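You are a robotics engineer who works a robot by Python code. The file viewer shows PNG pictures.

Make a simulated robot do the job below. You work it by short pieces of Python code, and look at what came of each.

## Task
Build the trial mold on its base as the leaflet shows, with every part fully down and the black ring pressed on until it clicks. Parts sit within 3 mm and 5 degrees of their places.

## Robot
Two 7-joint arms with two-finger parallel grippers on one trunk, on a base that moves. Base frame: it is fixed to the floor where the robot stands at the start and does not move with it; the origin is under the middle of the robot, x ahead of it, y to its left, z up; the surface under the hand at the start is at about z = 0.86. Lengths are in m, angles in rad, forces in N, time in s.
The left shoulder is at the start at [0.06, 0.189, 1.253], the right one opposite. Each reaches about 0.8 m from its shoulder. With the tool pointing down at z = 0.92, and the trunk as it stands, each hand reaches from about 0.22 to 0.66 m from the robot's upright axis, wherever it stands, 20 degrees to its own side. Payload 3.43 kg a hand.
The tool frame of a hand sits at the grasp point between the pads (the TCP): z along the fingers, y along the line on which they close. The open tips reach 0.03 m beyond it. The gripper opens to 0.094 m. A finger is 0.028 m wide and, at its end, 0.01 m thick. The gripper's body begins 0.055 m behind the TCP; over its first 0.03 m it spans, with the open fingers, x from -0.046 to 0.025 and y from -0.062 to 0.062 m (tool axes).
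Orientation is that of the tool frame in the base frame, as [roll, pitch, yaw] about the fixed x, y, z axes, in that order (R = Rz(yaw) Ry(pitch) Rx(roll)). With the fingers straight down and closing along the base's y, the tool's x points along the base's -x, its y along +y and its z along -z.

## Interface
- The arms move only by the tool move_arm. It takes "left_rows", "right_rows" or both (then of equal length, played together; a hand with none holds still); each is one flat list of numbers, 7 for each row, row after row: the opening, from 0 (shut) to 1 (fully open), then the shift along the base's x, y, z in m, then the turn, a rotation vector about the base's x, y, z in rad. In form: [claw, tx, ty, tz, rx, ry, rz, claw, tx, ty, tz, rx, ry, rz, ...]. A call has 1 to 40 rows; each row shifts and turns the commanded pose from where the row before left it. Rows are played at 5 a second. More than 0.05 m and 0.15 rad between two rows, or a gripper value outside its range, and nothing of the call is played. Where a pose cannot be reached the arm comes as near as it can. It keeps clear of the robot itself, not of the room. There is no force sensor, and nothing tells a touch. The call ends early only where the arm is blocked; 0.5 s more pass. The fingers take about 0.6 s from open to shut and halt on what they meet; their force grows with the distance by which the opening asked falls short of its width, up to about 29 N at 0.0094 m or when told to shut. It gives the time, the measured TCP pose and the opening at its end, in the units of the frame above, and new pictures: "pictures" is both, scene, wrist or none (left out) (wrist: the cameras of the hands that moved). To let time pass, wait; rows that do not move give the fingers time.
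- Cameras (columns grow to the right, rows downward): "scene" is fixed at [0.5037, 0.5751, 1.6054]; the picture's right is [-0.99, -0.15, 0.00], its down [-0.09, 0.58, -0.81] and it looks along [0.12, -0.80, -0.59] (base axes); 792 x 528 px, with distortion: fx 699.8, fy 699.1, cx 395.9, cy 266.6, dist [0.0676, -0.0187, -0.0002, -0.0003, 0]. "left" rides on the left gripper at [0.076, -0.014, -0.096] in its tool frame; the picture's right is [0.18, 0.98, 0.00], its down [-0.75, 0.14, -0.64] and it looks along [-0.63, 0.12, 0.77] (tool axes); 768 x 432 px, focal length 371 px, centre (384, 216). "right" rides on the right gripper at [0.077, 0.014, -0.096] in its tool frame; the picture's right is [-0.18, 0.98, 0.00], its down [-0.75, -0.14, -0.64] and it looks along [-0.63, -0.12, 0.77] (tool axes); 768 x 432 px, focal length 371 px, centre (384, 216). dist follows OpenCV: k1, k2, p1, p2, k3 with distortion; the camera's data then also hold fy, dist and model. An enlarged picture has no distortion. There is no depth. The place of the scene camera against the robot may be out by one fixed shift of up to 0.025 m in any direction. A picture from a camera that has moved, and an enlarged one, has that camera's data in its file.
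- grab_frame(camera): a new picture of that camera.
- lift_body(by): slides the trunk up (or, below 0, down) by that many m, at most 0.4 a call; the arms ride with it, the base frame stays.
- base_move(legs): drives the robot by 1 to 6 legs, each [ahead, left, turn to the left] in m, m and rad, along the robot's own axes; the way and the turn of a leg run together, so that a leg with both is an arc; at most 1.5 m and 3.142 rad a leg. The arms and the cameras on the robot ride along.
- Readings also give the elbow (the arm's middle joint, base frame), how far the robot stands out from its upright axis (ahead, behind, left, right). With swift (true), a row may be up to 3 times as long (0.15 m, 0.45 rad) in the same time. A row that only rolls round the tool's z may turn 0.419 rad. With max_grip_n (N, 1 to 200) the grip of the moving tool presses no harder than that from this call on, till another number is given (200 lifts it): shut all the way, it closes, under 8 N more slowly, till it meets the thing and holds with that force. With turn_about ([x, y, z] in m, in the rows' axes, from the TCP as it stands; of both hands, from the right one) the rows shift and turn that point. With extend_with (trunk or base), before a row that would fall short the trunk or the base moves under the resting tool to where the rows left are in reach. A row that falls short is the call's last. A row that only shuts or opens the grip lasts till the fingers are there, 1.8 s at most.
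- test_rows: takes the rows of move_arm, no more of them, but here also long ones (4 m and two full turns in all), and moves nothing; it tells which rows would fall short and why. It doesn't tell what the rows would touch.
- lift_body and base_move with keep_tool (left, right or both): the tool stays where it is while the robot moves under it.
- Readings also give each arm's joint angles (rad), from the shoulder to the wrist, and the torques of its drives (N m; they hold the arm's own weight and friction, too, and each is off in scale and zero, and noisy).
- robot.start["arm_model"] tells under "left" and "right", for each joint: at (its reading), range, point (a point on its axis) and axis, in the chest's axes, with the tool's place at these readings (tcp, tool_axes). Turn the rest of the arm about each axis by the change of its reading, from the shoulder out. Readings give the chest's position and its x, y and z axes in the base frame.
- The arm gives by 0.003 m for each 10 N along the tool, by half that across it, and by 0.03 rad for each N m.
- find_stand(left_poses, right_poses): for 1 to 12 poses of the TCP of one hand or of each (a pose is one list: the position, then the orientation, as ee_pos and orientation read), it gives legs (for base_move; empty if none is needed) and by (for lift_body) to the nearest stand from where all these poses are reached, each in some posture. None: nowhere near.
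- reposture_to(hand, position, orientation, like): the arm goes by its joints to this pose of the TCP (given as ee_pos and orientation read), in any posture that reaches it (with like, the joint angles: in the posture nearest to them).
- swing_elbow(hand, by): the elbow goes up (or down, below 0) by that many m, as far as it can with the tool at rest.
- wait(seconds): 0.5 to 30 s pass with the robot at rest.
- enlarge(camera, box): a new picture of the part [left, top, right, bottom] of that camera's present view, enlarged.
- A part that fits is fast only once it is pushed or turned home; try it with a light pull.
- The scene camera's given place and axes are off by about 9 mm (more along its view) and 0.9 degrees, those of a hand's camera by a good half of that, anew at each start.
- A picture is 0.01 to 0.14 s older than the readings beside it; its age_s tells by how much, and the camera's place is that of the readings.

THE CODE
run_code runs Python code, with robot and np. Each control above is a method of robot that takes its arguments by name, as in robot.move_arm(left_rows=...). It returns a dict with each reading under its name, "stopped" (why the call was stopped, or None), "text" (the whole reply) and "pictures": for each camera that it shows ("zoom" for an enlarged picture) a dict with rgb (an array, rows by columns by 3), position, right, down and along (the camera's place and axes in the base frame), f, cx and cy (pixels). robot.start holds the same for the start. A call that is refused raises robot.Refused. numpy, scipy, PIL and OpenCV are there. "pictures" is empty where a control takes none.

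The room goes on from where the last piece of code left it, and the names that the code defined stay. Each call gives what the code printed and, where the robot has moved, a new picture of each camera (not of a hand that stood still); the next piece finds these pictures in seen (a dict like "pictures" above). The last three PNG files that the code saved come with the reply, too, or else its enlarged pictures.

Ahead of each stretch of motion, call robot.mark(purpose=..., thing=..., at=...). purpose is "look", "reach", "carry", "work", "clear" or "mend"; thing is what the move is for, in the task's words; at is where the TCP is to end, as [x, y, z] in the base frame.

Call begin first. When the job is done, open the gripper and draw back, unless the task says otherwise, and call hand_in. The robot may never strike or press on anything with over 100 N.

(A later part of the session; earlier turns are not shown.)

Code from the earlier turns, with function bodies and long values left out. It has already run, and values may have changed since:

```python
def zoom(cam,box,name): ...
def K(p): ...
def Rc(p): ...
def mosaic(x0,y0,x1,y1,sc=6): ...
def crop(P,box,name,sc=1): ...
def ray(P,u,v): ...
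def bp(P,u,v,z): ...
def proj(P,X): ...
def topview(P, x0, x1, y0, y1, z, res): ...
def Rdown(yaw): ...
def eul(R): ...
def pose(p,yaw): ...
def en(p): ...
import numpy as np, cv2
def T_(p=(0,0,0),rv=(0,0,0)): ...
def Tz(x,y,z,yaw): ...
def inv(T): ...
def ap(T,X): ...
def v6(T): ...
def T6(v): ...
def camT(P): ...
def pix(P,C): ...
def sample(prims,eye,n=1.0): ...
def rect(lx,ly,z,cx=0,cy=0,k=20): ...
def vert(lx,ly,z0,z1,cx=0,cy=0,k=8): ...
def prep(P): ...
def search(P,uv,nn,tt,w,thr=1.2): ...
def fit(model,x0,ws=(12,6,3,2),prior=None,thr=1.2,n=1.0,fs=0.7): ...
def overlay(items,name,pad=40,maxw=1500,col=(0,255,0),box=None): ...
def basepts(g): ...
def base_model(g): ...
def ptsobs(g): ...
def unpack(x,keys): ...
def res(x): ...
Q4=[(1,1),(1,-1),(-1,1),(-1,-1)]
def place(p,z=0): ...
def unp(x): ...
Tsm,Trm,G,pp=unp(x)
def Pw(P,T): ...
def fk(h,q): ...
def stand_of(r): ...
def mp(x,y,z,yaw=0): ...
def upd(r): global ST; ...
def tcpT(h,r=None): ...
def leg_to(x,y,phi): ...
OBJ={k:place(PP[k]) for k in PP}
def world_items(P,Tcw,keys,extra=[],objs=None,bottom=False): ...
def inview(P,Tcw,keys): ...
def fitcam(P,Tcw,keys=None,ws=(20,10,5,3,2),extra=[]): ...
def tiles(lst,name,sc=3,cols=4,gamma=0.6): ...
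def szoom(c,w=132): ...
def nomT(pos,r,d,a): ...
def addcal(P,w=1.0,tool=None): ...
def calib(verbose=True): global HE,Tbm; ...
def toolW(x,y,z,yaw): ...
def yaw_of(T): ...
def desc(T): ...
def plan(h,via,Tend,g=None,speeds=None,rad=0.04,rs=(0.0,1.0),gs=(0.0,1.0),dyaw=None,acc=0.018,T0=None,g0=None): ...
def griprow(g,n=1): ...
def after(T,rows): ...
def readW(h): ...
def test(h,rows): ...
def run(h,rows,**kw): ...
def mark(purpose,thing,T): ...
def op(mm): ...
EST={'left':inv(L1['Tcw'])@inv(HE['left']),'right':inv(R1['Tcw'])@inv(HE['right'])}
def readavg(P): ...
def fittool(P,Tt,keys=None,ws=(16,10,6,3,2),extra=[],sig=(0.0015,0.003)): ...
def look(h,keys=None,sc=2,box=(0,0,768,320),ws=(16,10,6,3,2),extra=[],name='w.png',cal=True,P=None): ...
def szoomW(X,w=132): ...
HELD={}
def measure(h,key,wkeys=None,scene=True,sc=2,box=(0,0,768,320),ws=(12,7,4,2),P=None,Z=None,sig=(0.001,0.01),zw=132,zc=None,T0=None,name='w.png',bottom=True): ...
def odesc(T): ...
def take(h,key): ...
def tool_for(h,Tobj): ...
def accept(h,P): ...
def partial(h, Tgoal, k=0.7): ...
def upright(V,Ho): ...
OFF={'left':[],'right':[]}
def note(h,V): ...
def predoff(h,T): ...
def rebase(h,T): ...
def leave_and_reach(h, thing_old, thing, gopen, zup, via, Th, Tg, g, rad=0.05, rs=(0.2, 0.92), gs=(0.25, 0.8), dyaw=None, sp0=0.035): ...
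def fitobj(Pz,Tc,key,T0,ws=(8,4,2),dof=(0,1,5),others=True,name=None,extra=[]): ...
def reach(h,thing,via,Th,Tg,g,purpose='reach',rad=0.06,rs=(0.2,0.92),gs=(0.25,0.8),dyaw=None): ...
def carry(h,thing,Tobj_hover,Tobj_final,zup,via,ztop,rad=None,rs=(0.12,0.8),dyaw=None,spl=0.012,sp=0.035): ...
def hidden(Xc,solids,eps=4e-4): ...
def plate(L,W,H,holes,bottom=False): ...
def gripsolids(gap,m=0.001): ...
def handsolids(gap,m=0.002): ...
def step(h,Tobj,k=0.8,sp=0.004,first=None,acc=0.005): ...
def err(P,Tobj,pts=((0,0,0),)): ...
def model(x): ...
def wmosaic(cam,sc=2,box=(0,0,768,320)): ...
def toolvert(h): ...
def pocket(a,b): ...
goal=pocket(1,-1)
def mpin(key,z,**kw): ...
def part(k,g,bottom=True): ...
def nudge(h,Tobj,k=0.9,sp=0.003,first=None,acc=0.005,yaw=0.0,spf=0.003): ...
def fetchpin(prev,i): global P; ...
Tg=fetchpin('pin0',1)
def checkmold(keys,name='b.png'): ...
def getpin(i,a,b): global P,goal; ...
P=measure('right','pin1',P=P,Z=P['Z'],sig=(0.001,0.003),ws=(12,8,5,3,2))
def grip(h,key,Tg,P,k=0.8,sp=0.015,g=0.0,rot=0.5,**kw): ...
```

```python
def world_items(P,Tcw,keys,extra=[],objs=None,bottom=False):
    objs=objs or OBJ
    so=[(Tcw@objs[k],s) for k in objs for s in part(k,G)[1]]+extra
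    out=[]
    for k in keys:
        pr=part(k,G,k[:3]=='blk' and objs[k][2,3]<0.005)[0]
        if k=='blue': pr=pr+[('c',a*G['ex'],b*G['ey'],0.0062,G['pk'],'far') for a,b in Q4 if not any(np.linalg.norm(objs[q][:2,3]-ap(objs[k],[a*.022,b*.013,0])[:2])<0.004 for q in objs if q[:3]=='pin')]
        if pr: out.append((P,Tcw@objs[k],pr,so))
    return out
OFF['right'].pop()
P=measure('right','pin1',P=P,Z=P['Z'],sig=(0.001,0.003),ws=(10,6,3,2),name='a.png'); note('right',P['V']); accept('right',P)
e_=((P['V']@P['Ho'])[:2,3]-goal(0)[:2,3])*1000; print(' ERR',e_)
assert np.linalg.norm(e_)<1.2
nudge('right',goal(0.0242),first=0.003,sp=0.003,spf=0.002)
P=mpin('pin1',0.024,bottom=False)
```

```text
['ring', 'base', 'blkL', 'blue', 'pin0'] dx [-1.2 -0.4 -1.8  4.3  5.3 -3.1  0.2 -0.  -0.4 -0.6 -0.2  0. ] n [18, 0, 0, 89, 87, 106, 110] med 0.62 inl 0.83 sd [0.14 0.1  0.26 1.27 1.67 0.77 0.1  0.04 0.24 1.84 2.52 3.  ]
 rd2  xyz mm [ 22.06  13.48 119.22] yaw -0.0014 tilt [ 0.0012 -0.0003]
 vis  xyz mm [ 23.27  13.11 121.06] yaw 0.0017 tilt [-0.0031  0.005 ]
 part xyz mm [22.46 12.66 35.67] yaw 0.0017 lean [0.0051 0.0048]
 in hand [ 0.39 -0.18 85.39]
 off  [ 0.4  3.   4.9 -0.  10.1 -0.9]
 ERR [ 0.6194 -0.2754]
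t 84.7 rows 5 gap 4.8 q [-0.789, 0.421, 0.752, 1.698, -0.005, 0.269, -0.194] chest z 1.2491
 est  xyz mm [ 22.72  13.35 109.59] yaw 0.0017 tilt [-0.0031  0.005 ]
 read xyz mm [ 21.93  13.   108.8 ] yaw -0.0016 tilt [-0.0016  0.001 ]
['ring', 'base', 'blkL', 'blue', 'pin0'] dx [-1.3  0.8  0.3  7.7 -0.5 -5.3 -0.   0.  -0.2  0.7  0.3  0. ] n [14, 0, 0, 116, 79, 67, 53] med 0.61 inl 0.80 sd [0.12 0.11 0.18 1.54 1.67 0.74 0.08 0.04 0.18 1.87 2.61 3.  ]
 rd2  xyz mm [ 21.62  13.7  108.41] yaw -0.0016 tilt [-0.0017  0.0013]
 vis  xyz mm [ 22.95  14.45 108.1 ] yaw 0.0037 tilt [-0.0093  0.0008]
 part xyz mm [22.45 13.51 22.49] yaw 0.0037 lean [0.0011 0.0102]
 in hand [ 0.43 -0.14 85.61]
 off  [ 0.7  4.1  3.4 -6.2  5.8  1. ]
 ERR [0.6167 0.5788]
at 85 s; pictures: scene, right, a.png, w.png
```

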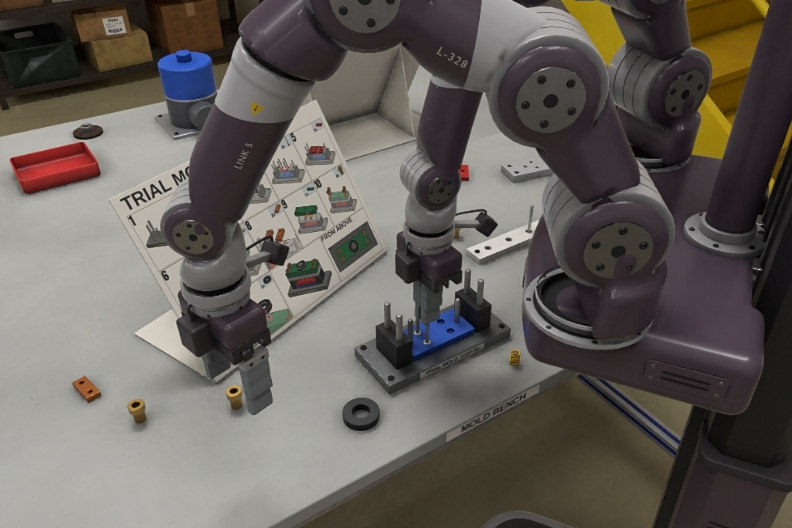

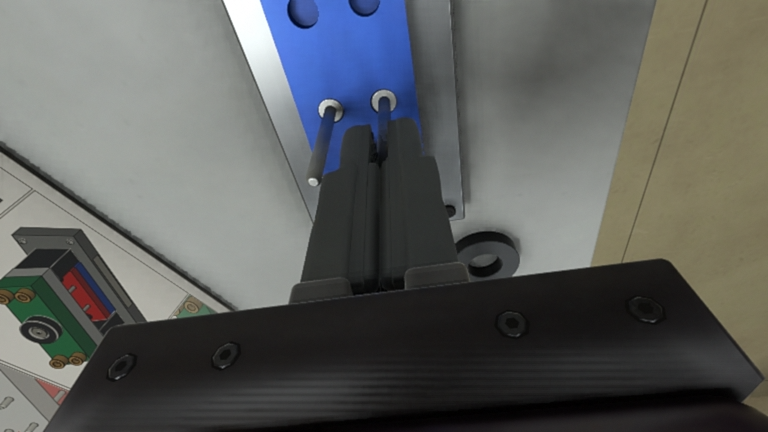

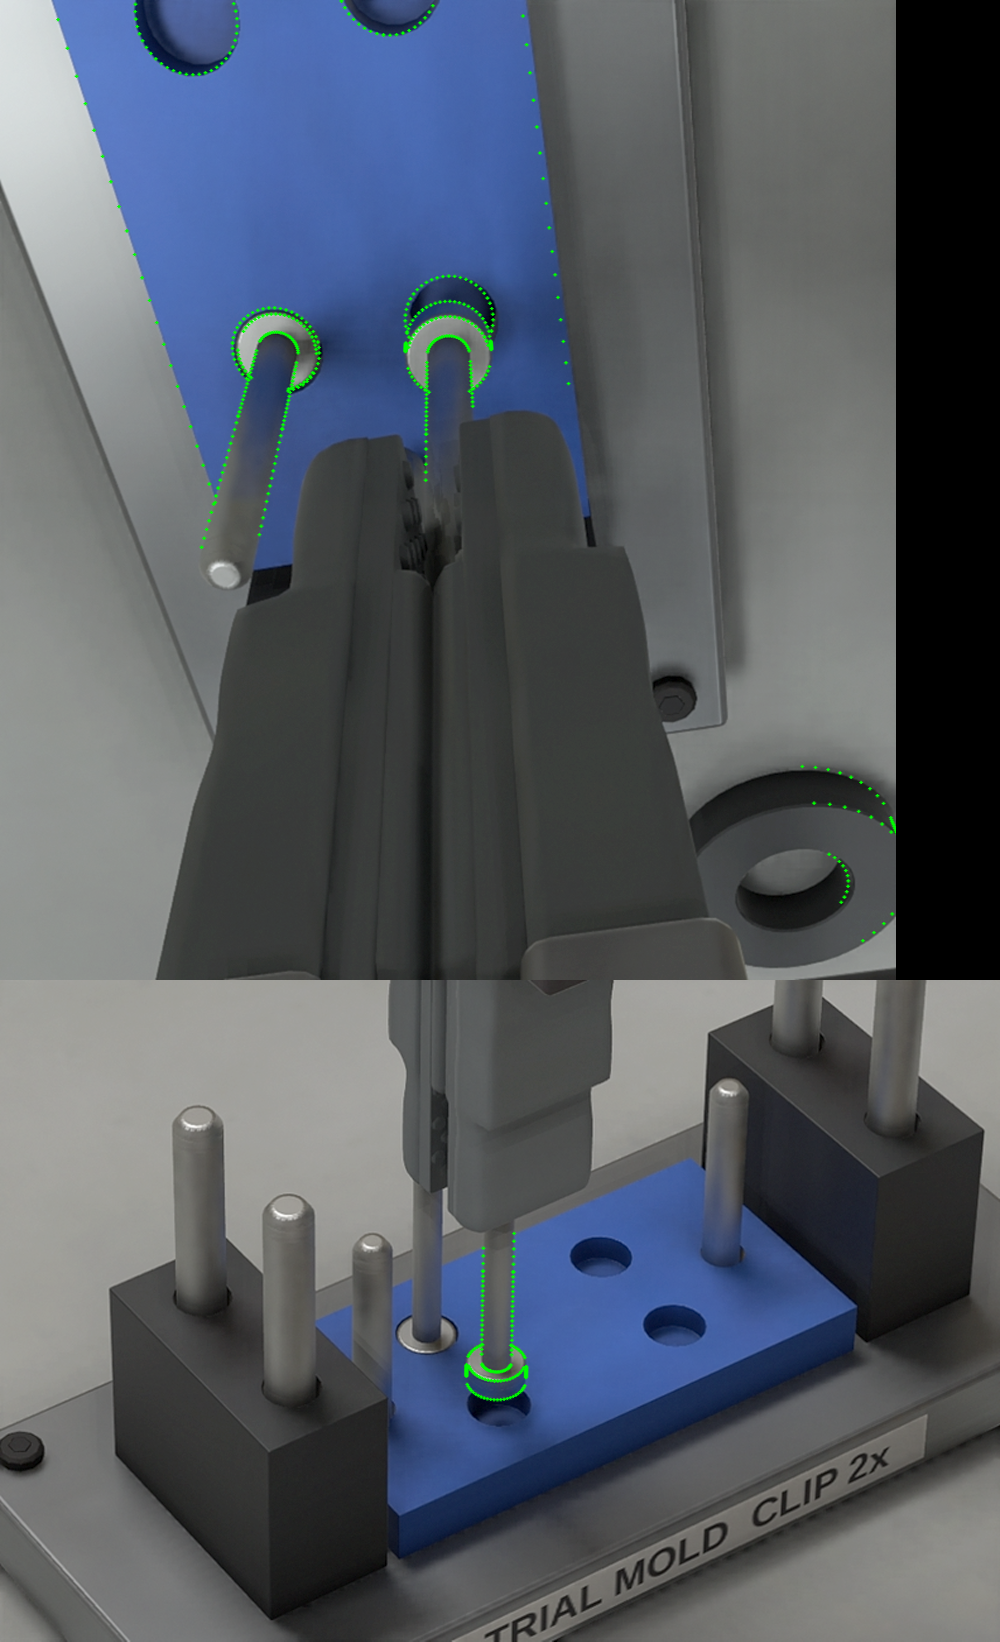

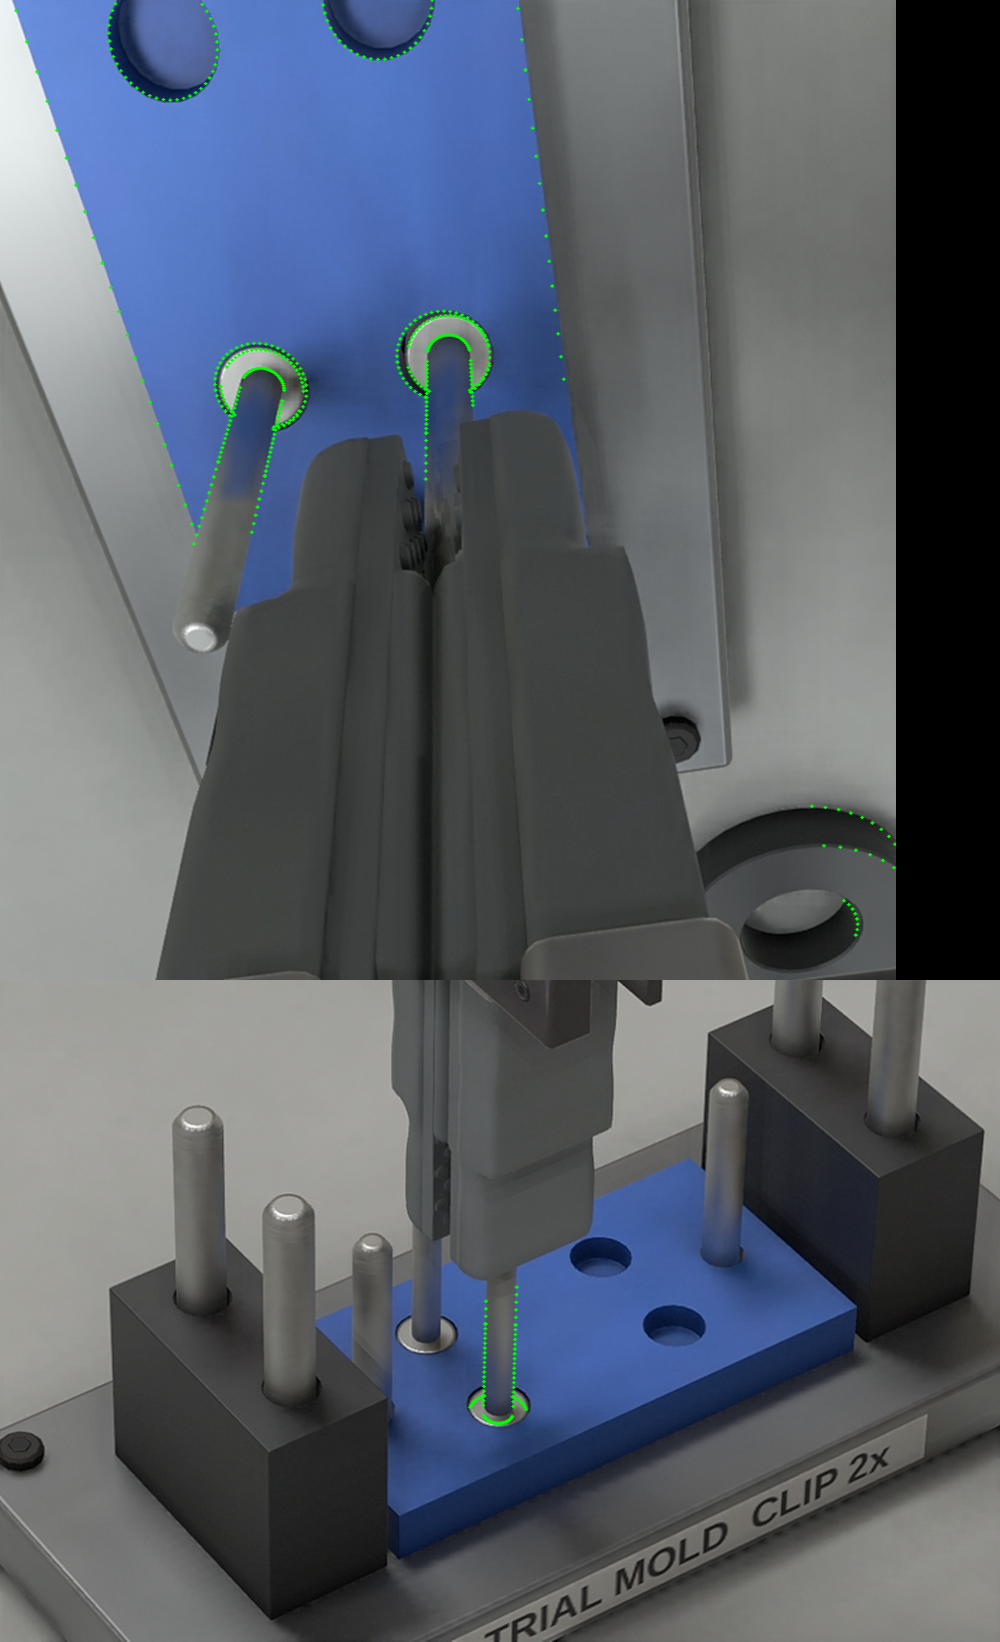

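```python
def mpin(key,z,**kw):
    Pp=wmosaic('right',3,box=(256,0,512,280)); Z=szoomW((goal(0)[0,3],goal(0)[1,3],0.055))
    P=measure('right',key,P=Pp,Z=Z,wkeys=['blue','base','ring','blkL'],sig=(0.001,0.003),ws=(12,7,4,2),**kw); note('right',P['V']); accept('right',P)
    print(' ERR',((P['V']@P['Ho'])[:2,3]-goal(0)[:2,3])*1000); return P
OFF['right'].pop()
P=measure('right','pin1',P=P,Z=P['Z'],wkeys=['blue','base','ring','blkL'],sig=(0.001,0.003),ws=(12,7,4,2),bottom=False); note('right',P['V']); accept('right',P)
Tg=fetchpin('pin1',2)
Z=checkmold(['blue','pin0','pin1'])
```

```text
['blue', 'base', 'ring', 'blkL'] dx [-1.6 -0.3  0.8 -0.9  3.1 -0.6 -0.5  0.   1.7 -1.5  1.4  0. ] n [117, 0, 15, 0, 67, 71] med 0.44 inl 0.94 sd [0.1  0.17 0.14 2.04 1.43 0.6  0.07 0.05 0.15 1.93 2.59 3.  ]
 rd2  xyz mm [ 21.62  13.7  108.41] yaw -0.0016 tilt [-0.0017  0.0013]
 vis  xyz mm [ 23.24  13.35 107.56] yaw -0.0010 tilt [-0.0008  0.0044]
 part xyz mm [21.92 13.18 23.61] yaw -0.0010 lean [0.0062 0.0032]
 in hand [ 0.96 -0.11 83.95]
 off  [ 1.   3.   2.9  2.4  9.4 -3.7]
every row is in reach
t 86.1 rows 1 gap 14.4 q [-0.785, 0.422, 0.754, 1.698, -0.005, 0.265, -0.197] chest z 1.249
 est  xyz mm [ 23.24  13.35 107.56] yaw -0.0010 tilt [-0.0008  0.0044]
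 read xyz mm [ 22.67  12.48 105.9 ] yaw -0.0016 tilt [-0.0016  0.001 ]
t 89.7 rows 14 gap 23.6 q [0.696, 0.175, 0.908, 2.012, -0.028, 0.047, -1.66] chest z 1.2458
 est  xyz mm [-327.82 -148.56  114.07] yaw -0.0065 tilt [0.001  0.0111]
 read xyz mm [-328.42 -150.85  113.2 ] yaw 0.0034 tilt [0.0016 0.003 ]
['rack', 'pin2', 'pin3', 'base', 'buR1'] dx [-0.8 -0.7  0.7  0.3 -3.3  0.7] n 233 med 0.29 inl 0.94 sd [0.08 0.09 0.22 1.05 0.88 0.82]
 rd2  xyz mm [-329.85 -150.17  112.99] yaw 0.0019 tilt [0.0014 0.0035]
 vis  xyz mm [-329.03 -150.86  112.26] yaw 0.0013 tilt [0.0011 0.0002]
 off  [-0.3  0.7  1.   2.6 -1.5  4.1]
blue xyz mm [-0.18  0.07 18.  ] yaw -0.0059 lean [0. 0.] n 215 med 0.17 inl 0.96 sd [0.04 0.04 1.2 ]
pin0 xyz mm [ 21.99 -12.88  24.  ] yaw 0.0000 lean [0. 0.] n 124 med 0.29 inl 0.93 sd [0.06 0.07]
pin1 xyz mm [22.34 13.65 24.  ] yaw 0.0000 lean [0. 0.] n 122 med 0.33 inl 0.96 sd [0.06 0.07]
at 90 s; pictures: scene, right, w.png, a.png, b.png
```

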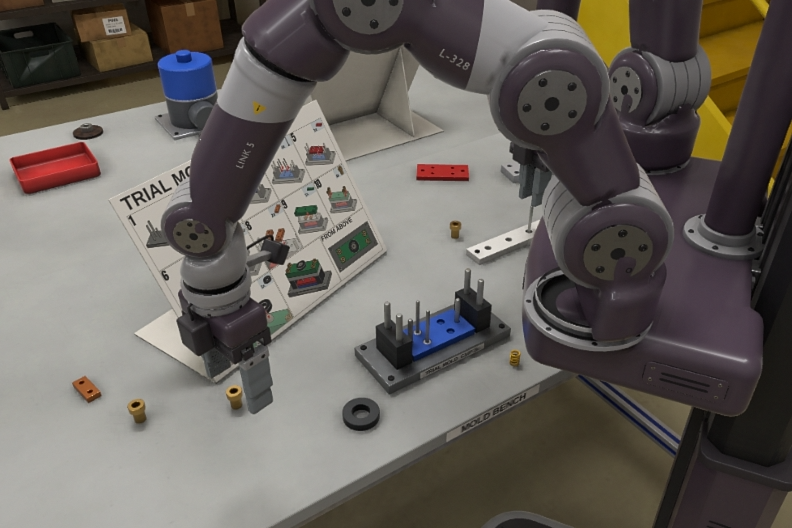

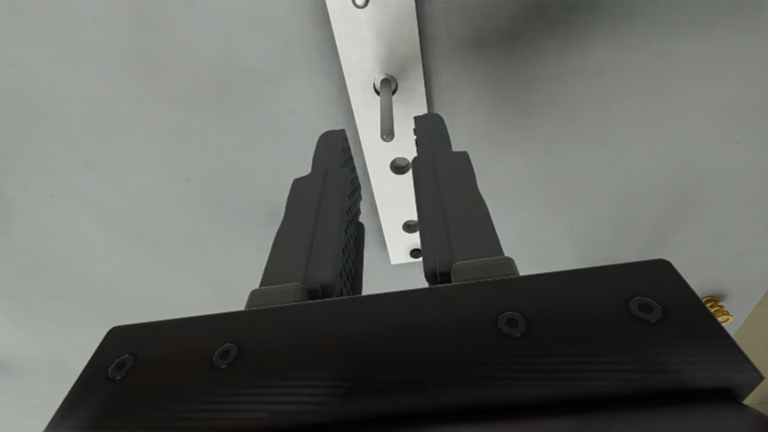

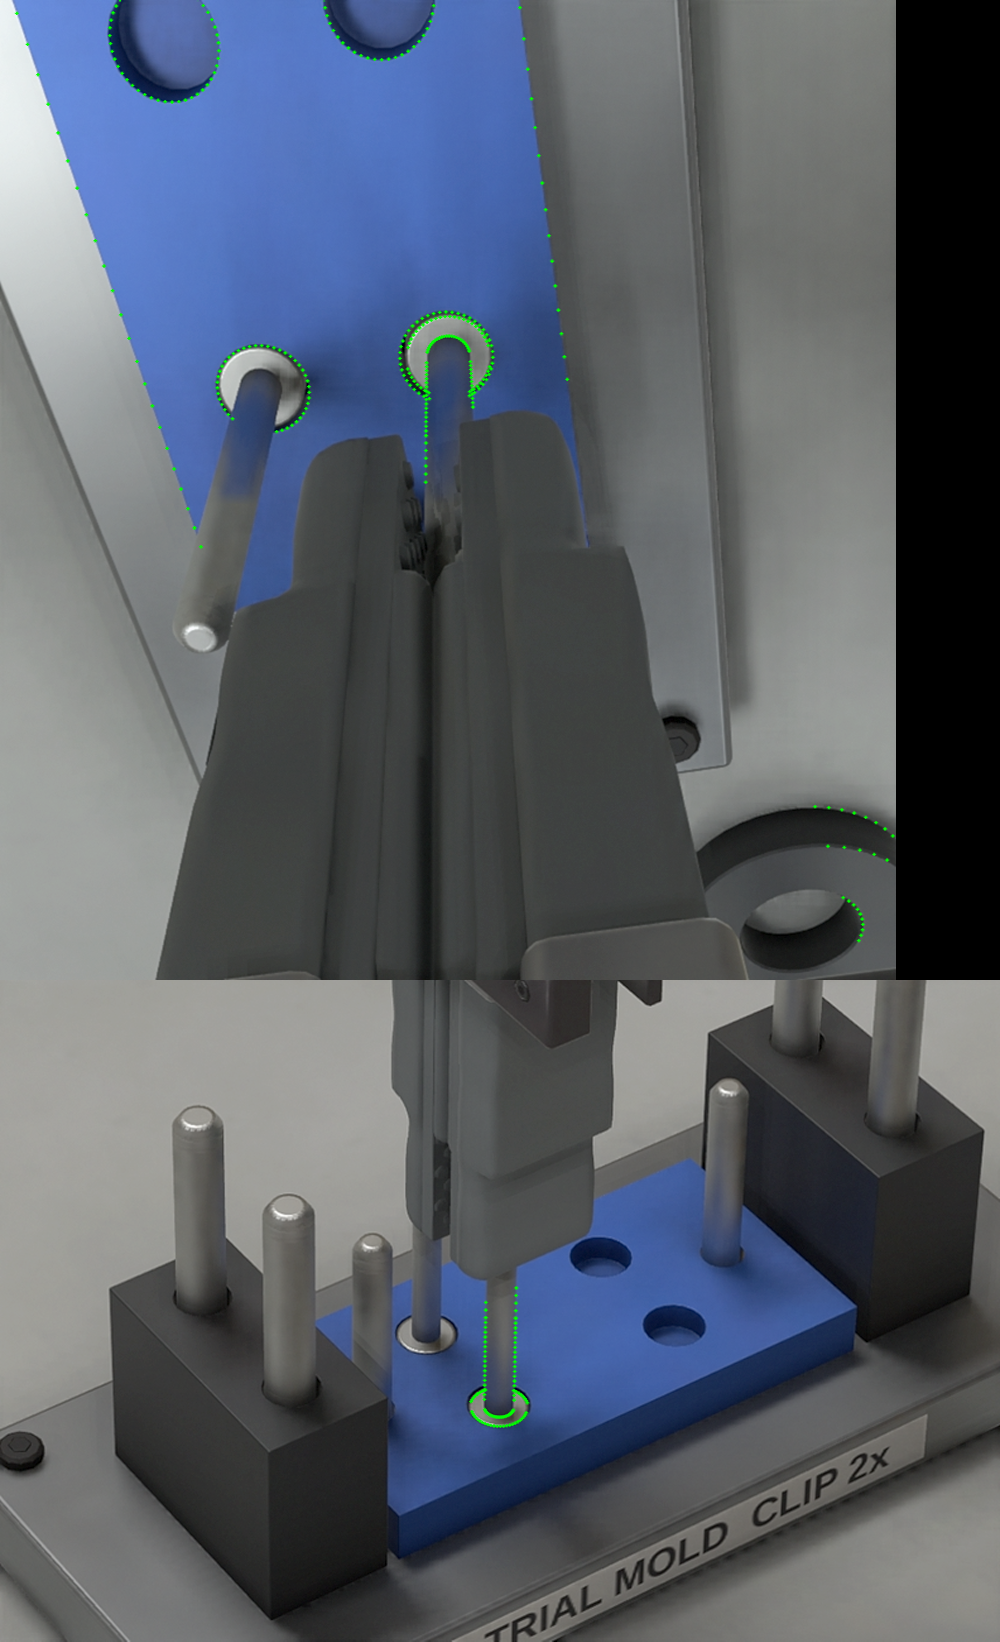

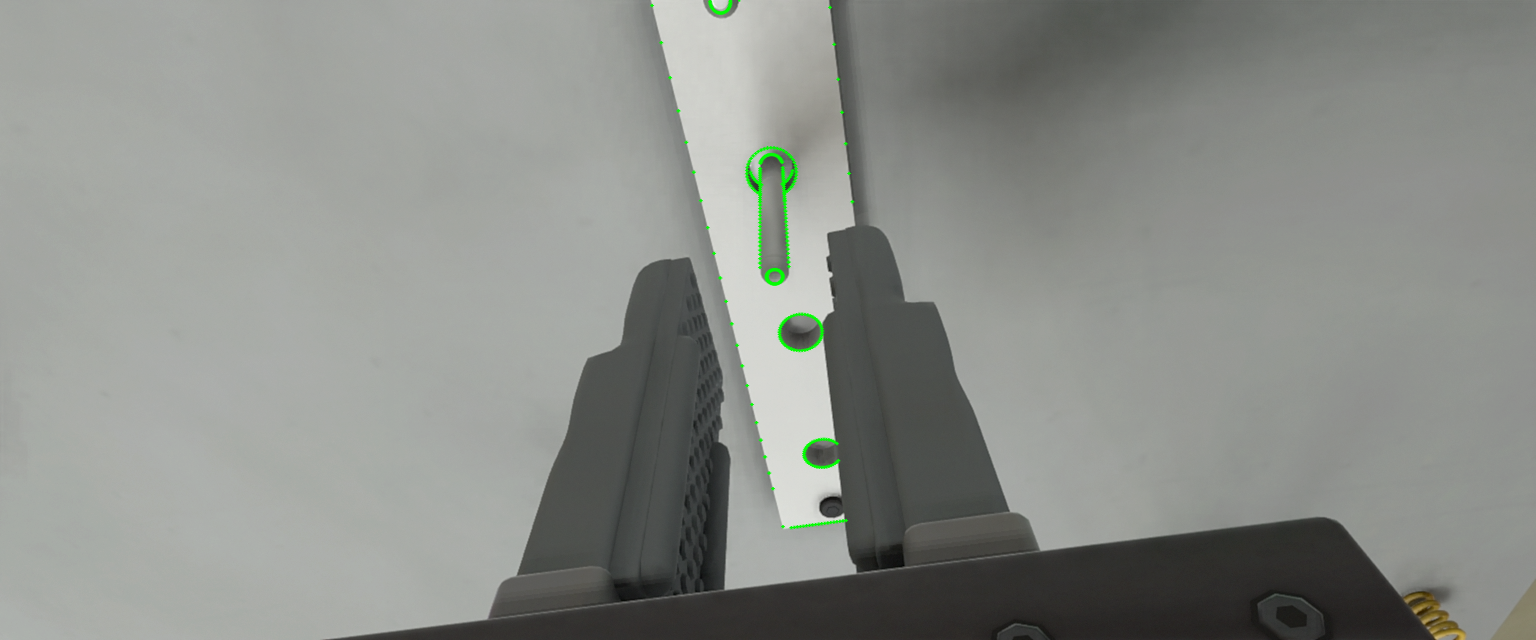

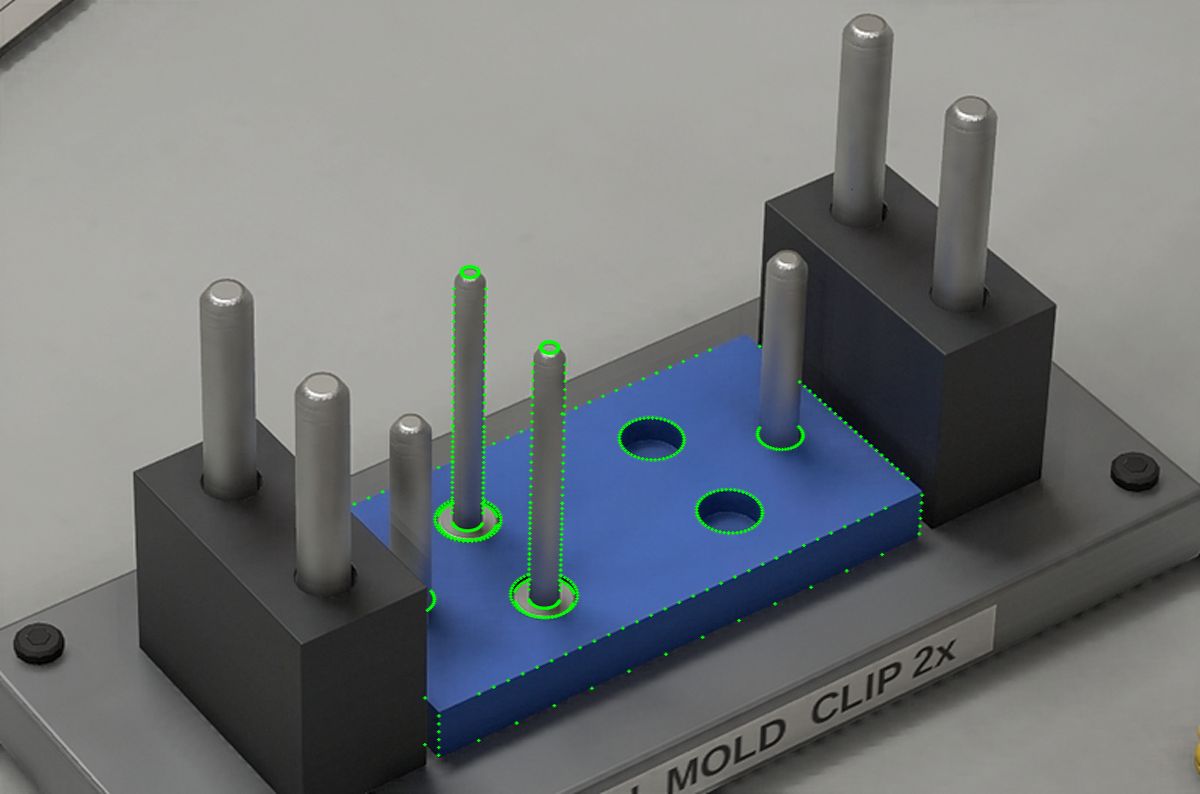

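```python
G.update(phh=0.0055,pl=0.067)
for i in(2,3): OBJ['pin%d'%i][2,3]=0.0709-G['pl']
def getpin(i,a,b):
    global P,goal
    key='pin%d'%i; p=OBJ[key][:3,3].copy()
    grip('right',key,Tg,P,k=0.8,sp=0.012); assert 0.003<ST['right_finger_gap']<0.0065
    Pp=wmosaic('right',3,box=(256,0,512,280))
    P=measure('right',key,P=Pp,wkeys=['rack']+['pin%d'%j for j in range(i+1,4)]+['buR1'],sig=(0.001,0.005),bottom=False,name='a.png',scene=False); note('right',P['V'])
    accept('right',P); toolvert('right'); HELD['right'][1][2,3]=P['V'][2,3]-0.0039; HELD['right'][1][0,3]=(inv(P['V'])@np.r_[p,1])[0]; goal=pocket(a,b)
    via=[(-0.24,-0.16,0.19),(-0.08,-0.08,0.205)]
    carry('right','ejector pin',goal(0.038),goal(0.024),0.175,via,0.205,rad=[0.05]+[0.06]*len(via)+[0.03])
    P=mpin(key,0.038)
getpin(2,-1,-1)
```

```text
t 92.0 rows 5 gap 4.6 q [0.698, 0.171, 1.07, 1.881, -0.068, 0.014, -1.621] chest z 1.2458
 est  xyz mm [-329.65 -150.06   84.9 ] yaw 0.0006 tilt [0.0006 0.0001]
 read xyz mm [-329.28 -149.42   85.7 ] yaw 0.0014 tilt [-0.0026  0.003 ]
['rack', 'pin3'] dx [-0.4 -0.2 -0.1 -0.3 -1.8  0.4  0.5 -0.5 -0.5 -4.3  1.6  0. ] n [36, 50, 57] med 0.41 inl 0.88 sd [0.07 0.1  0.3  1.27 1.09 1.6  0.33 0.08 0.79 2.85 4.9  5.  ]
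 rd2  xyz mm [-329.77 -148.5    85.14] yaw 0.0006 tilt [-0.0026  0.0019]
 vis  xyz mm [-329.4 -148.7   85.2] yaw 0.0002 tilt [-0.0022  0.0001]
 part xyz mm [-328.86 -149.37    2.92] yaw 0.0002 lean [0.0016 0.0065]
 in hand [-0.54 -0.49 82.28]
 off  [-0.   2.1  1.4 -0.2 -1.5  3.7]
every row is in reach
t 96.8 rows 22 gap 4.6 q [-0.675, 0.33, 0.773, 1.855, 0.005, 0.178, -0.319] chest z 1.2558
 est  xyz mm [-22.05 -13.04 118.18] yaw 0.0065 tilt [-0.0038 -0.0067]
 read xyz mm [-21.96 -11.04 121.8 ] yaw 0.0004 tilt [ 0.0006 -0.002 ]
['blue', 'base', 'ring', 'blkL'] dx [ 0.2 -0.8  0.5 -4.8 -4.7 -1.2  0.2  0.4  0.7 -2.2 -0.1 -0. ] n [100, 102, 3, 0, 99, 109] med 0.47 inl 0.86 sd [0.04 0.05 0.14 0.65 0.52 0.89 0.06 0.04 0.15 1.84 2.36 3.  ]
 rd2  xyz mm [-21.89 -10.66 121.22] yaw 0.0004 tilt [-0.0003 -0.0031]
 vis  xyz mm [-22.08 -11.5  120.75] yaw 0.0016 tilt [ 0.0045 -0.0078]
 part xyz mm [-21.6  -11.19  40.15] yaw 0.0016 lean [-0.0079 -0.0023]
 in hand [ 0.15 -0.05 80.6 ]
 off  [-0.   3.6  3.9  8.1 -2.6 -1.1]
 ERR [0.6531 1.6095]
at 97 s; pictures: scene, right, a.png, w.png
```

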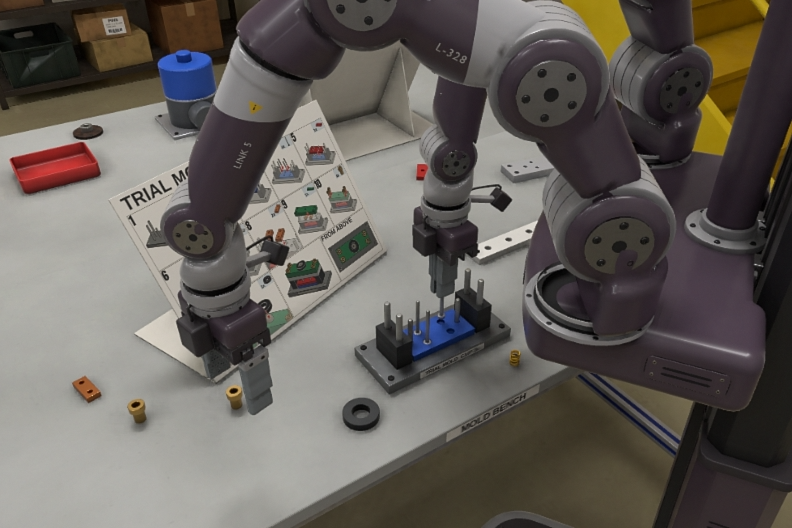

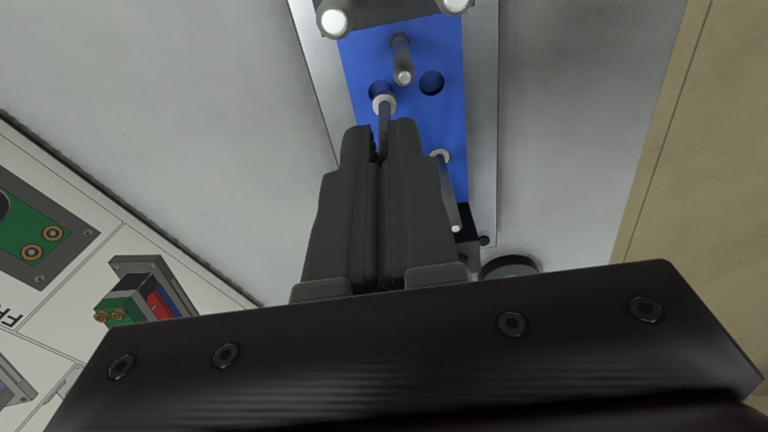

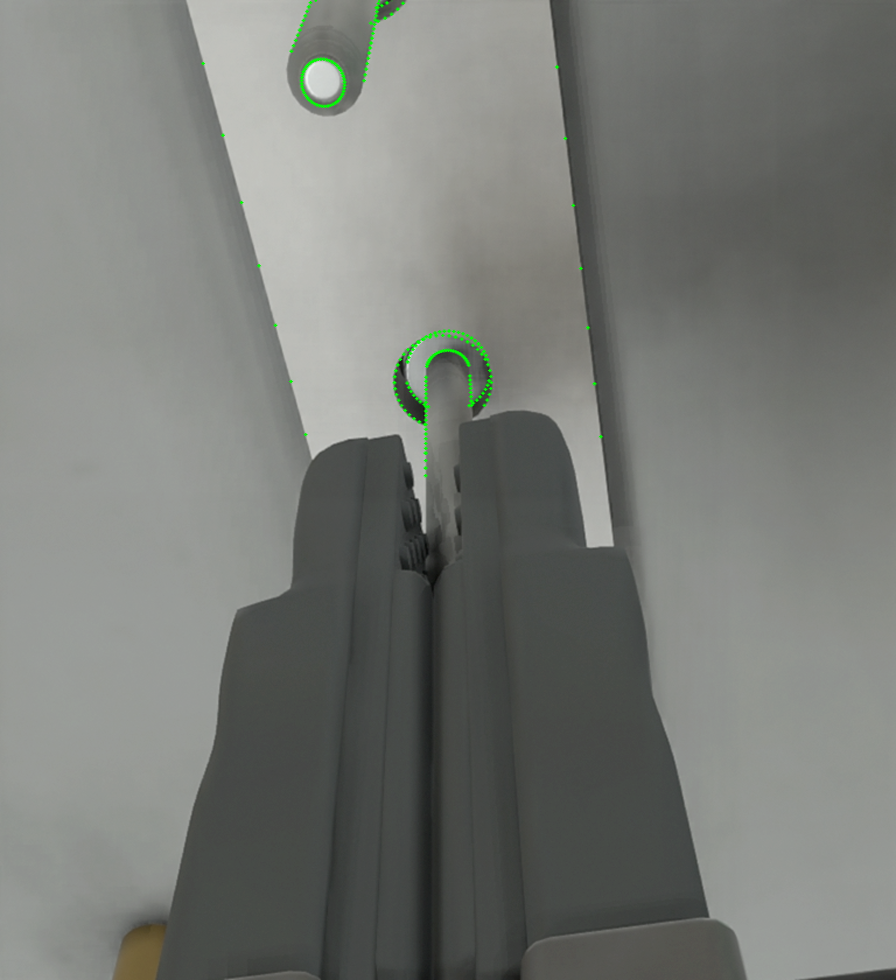

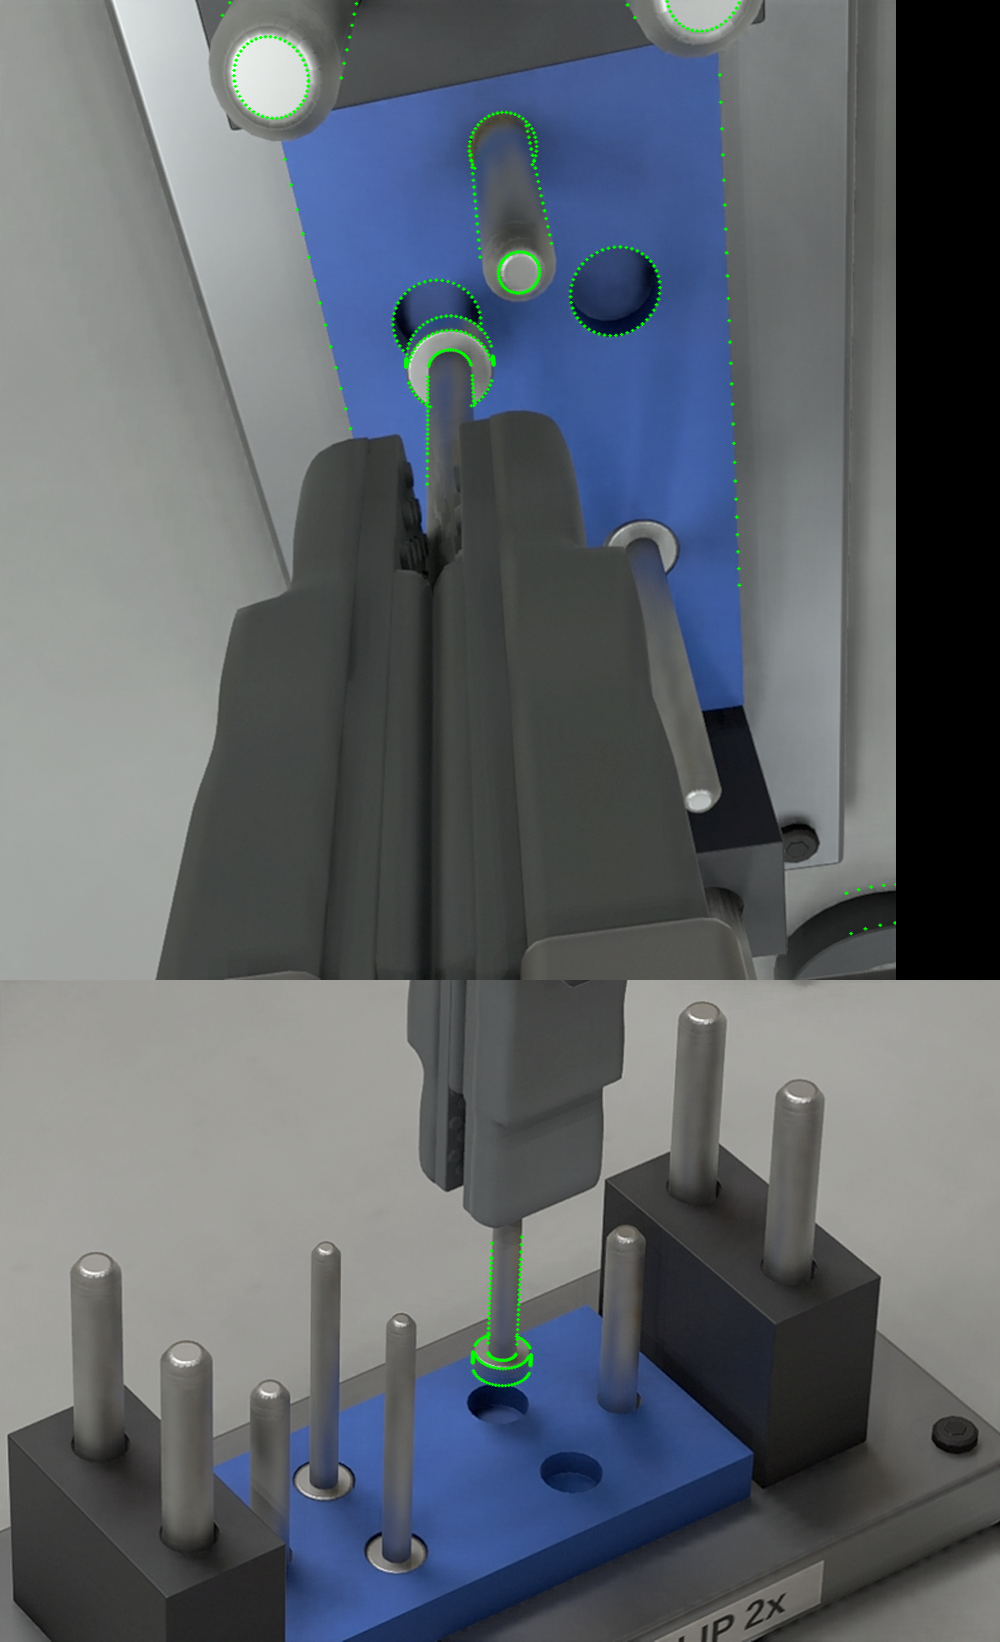

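```python
def setpin(key):
    global P
    e_=np.linalg.norm((P['V']@P['Ho'])[:2,3]-goal(0)[:2,3])
    if e_>0.0009:
        nudge('right',goal(0.033),k=0.75,sp=0.003); P=mpin(key,0.033,name='a.png')
        e_=np.linalg.norm((P['V']@P['Ho'])[:2,3]-goal(0)[:2,3]); assert e_<0.0014
        nudge('right',goal(0.0245),k=0.8,first=0.001,sp=0.003,spf=0.0015)
    else: nudge('right',goal(0.0245),k=0.8,first=0.003,sp=0.003,spf=0.002)
    P=mpin(key,0.024,bottom=False)
setpin('pin2')
```

```text
t 98.3 rows 3 gap 4.6 q [-0.667, 0.353, 0.784, 1.841, 0.009, 0.157, -0.332] chest z 1.2558
 est  xyz mm [-22.57 -12.71 113.6 ] yaw 0.0016 tilt [ 0.0045 -0.0078]
 read xyz mm [-23.84 -13.92 112.3 ] yaw 0.0004 tilt [ 0.0006 -0.002 ]
['blue', 'base', 'blkL'] dx [-0.9 -0.6 -0.2 -5.3 -4.7 -1.8  0.   0.  -0.1 -0.3 -0.5 -0. ] n [99, 124, 0, 102, 111] med 0.59 inl 0.84 sd [0.04 0.04 0.11 0.6  0.5  0.71 0.06 0.04 0.13 1.79 2.35 3.  ]
 rd2  xyz mm [-24.43 -13.1  112.14] yaw -0.0003 tilt [ 0.0004 -0.0028]
 vis  xyz mm [-23.48 -13.69 112.33] yaw 0.0014 tilt [ 0.0057 -0.0075]
 part xyz mm [-23.   -13.27  31.63] yaw 0.0014 lean [-0.0082 -0.0032]
 in hand [ 0.12 -0.04 80.71]
 off  [-1.   2.6  2.7  9.3 -2.3 -1.3]
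 ERR [-0.7432 -0.4721]
t 99.3 rows 3 gap 4.6 q [-0.668, 0.379, 0.792, 1.824, 0.005, 0.143, -0.326] chest z 1.2558
 est  xyz mm [-22.89 -13.32 105.2 ] yaw 0.0014 tilt [ 0.0057 -0.0075]
 read xyz mm [-22.57 -13.84 104.4 ] yaw 0.0004 tilt [ 0.0006 -0.002 ]
['blue', 'base', 'blkL'] dx [-0.3 -0.   0.2 -5.4 -4.6 -2.3 -0.1 -0.   0.3 -0.6 -0.3  0. ] n [103, 126, 0, 63, 70] med 0.48 inl 0.90 sd [0.03 0.04 0.08 0.59 0.45 0.69 0.06 0.04 0.11 1.99 2.47 3.  ]
 rd2  xyz mm [-22.89 -13.27 104.71] yaw 0.0002 tilt [ 0.0001 -0.0017]
 vis  xyz mm [-22.57 -13.27 104.49] yaw 0.0025 tilt [ 0.0056 -0.0064]
 part xyz mm [-22.28 -12.87  24.09] yaw 0.0025 lean [-0.0074 -0.0025]
 in hand [ 0.22 -0.05 80.4 ]
 off  [-0.6  2.6  1.9  9.1 -1.2 -0.3]
 ERR [-0.0213 -0.0738]
at 99 s; pictures: scene, right, a.png, w.png
```

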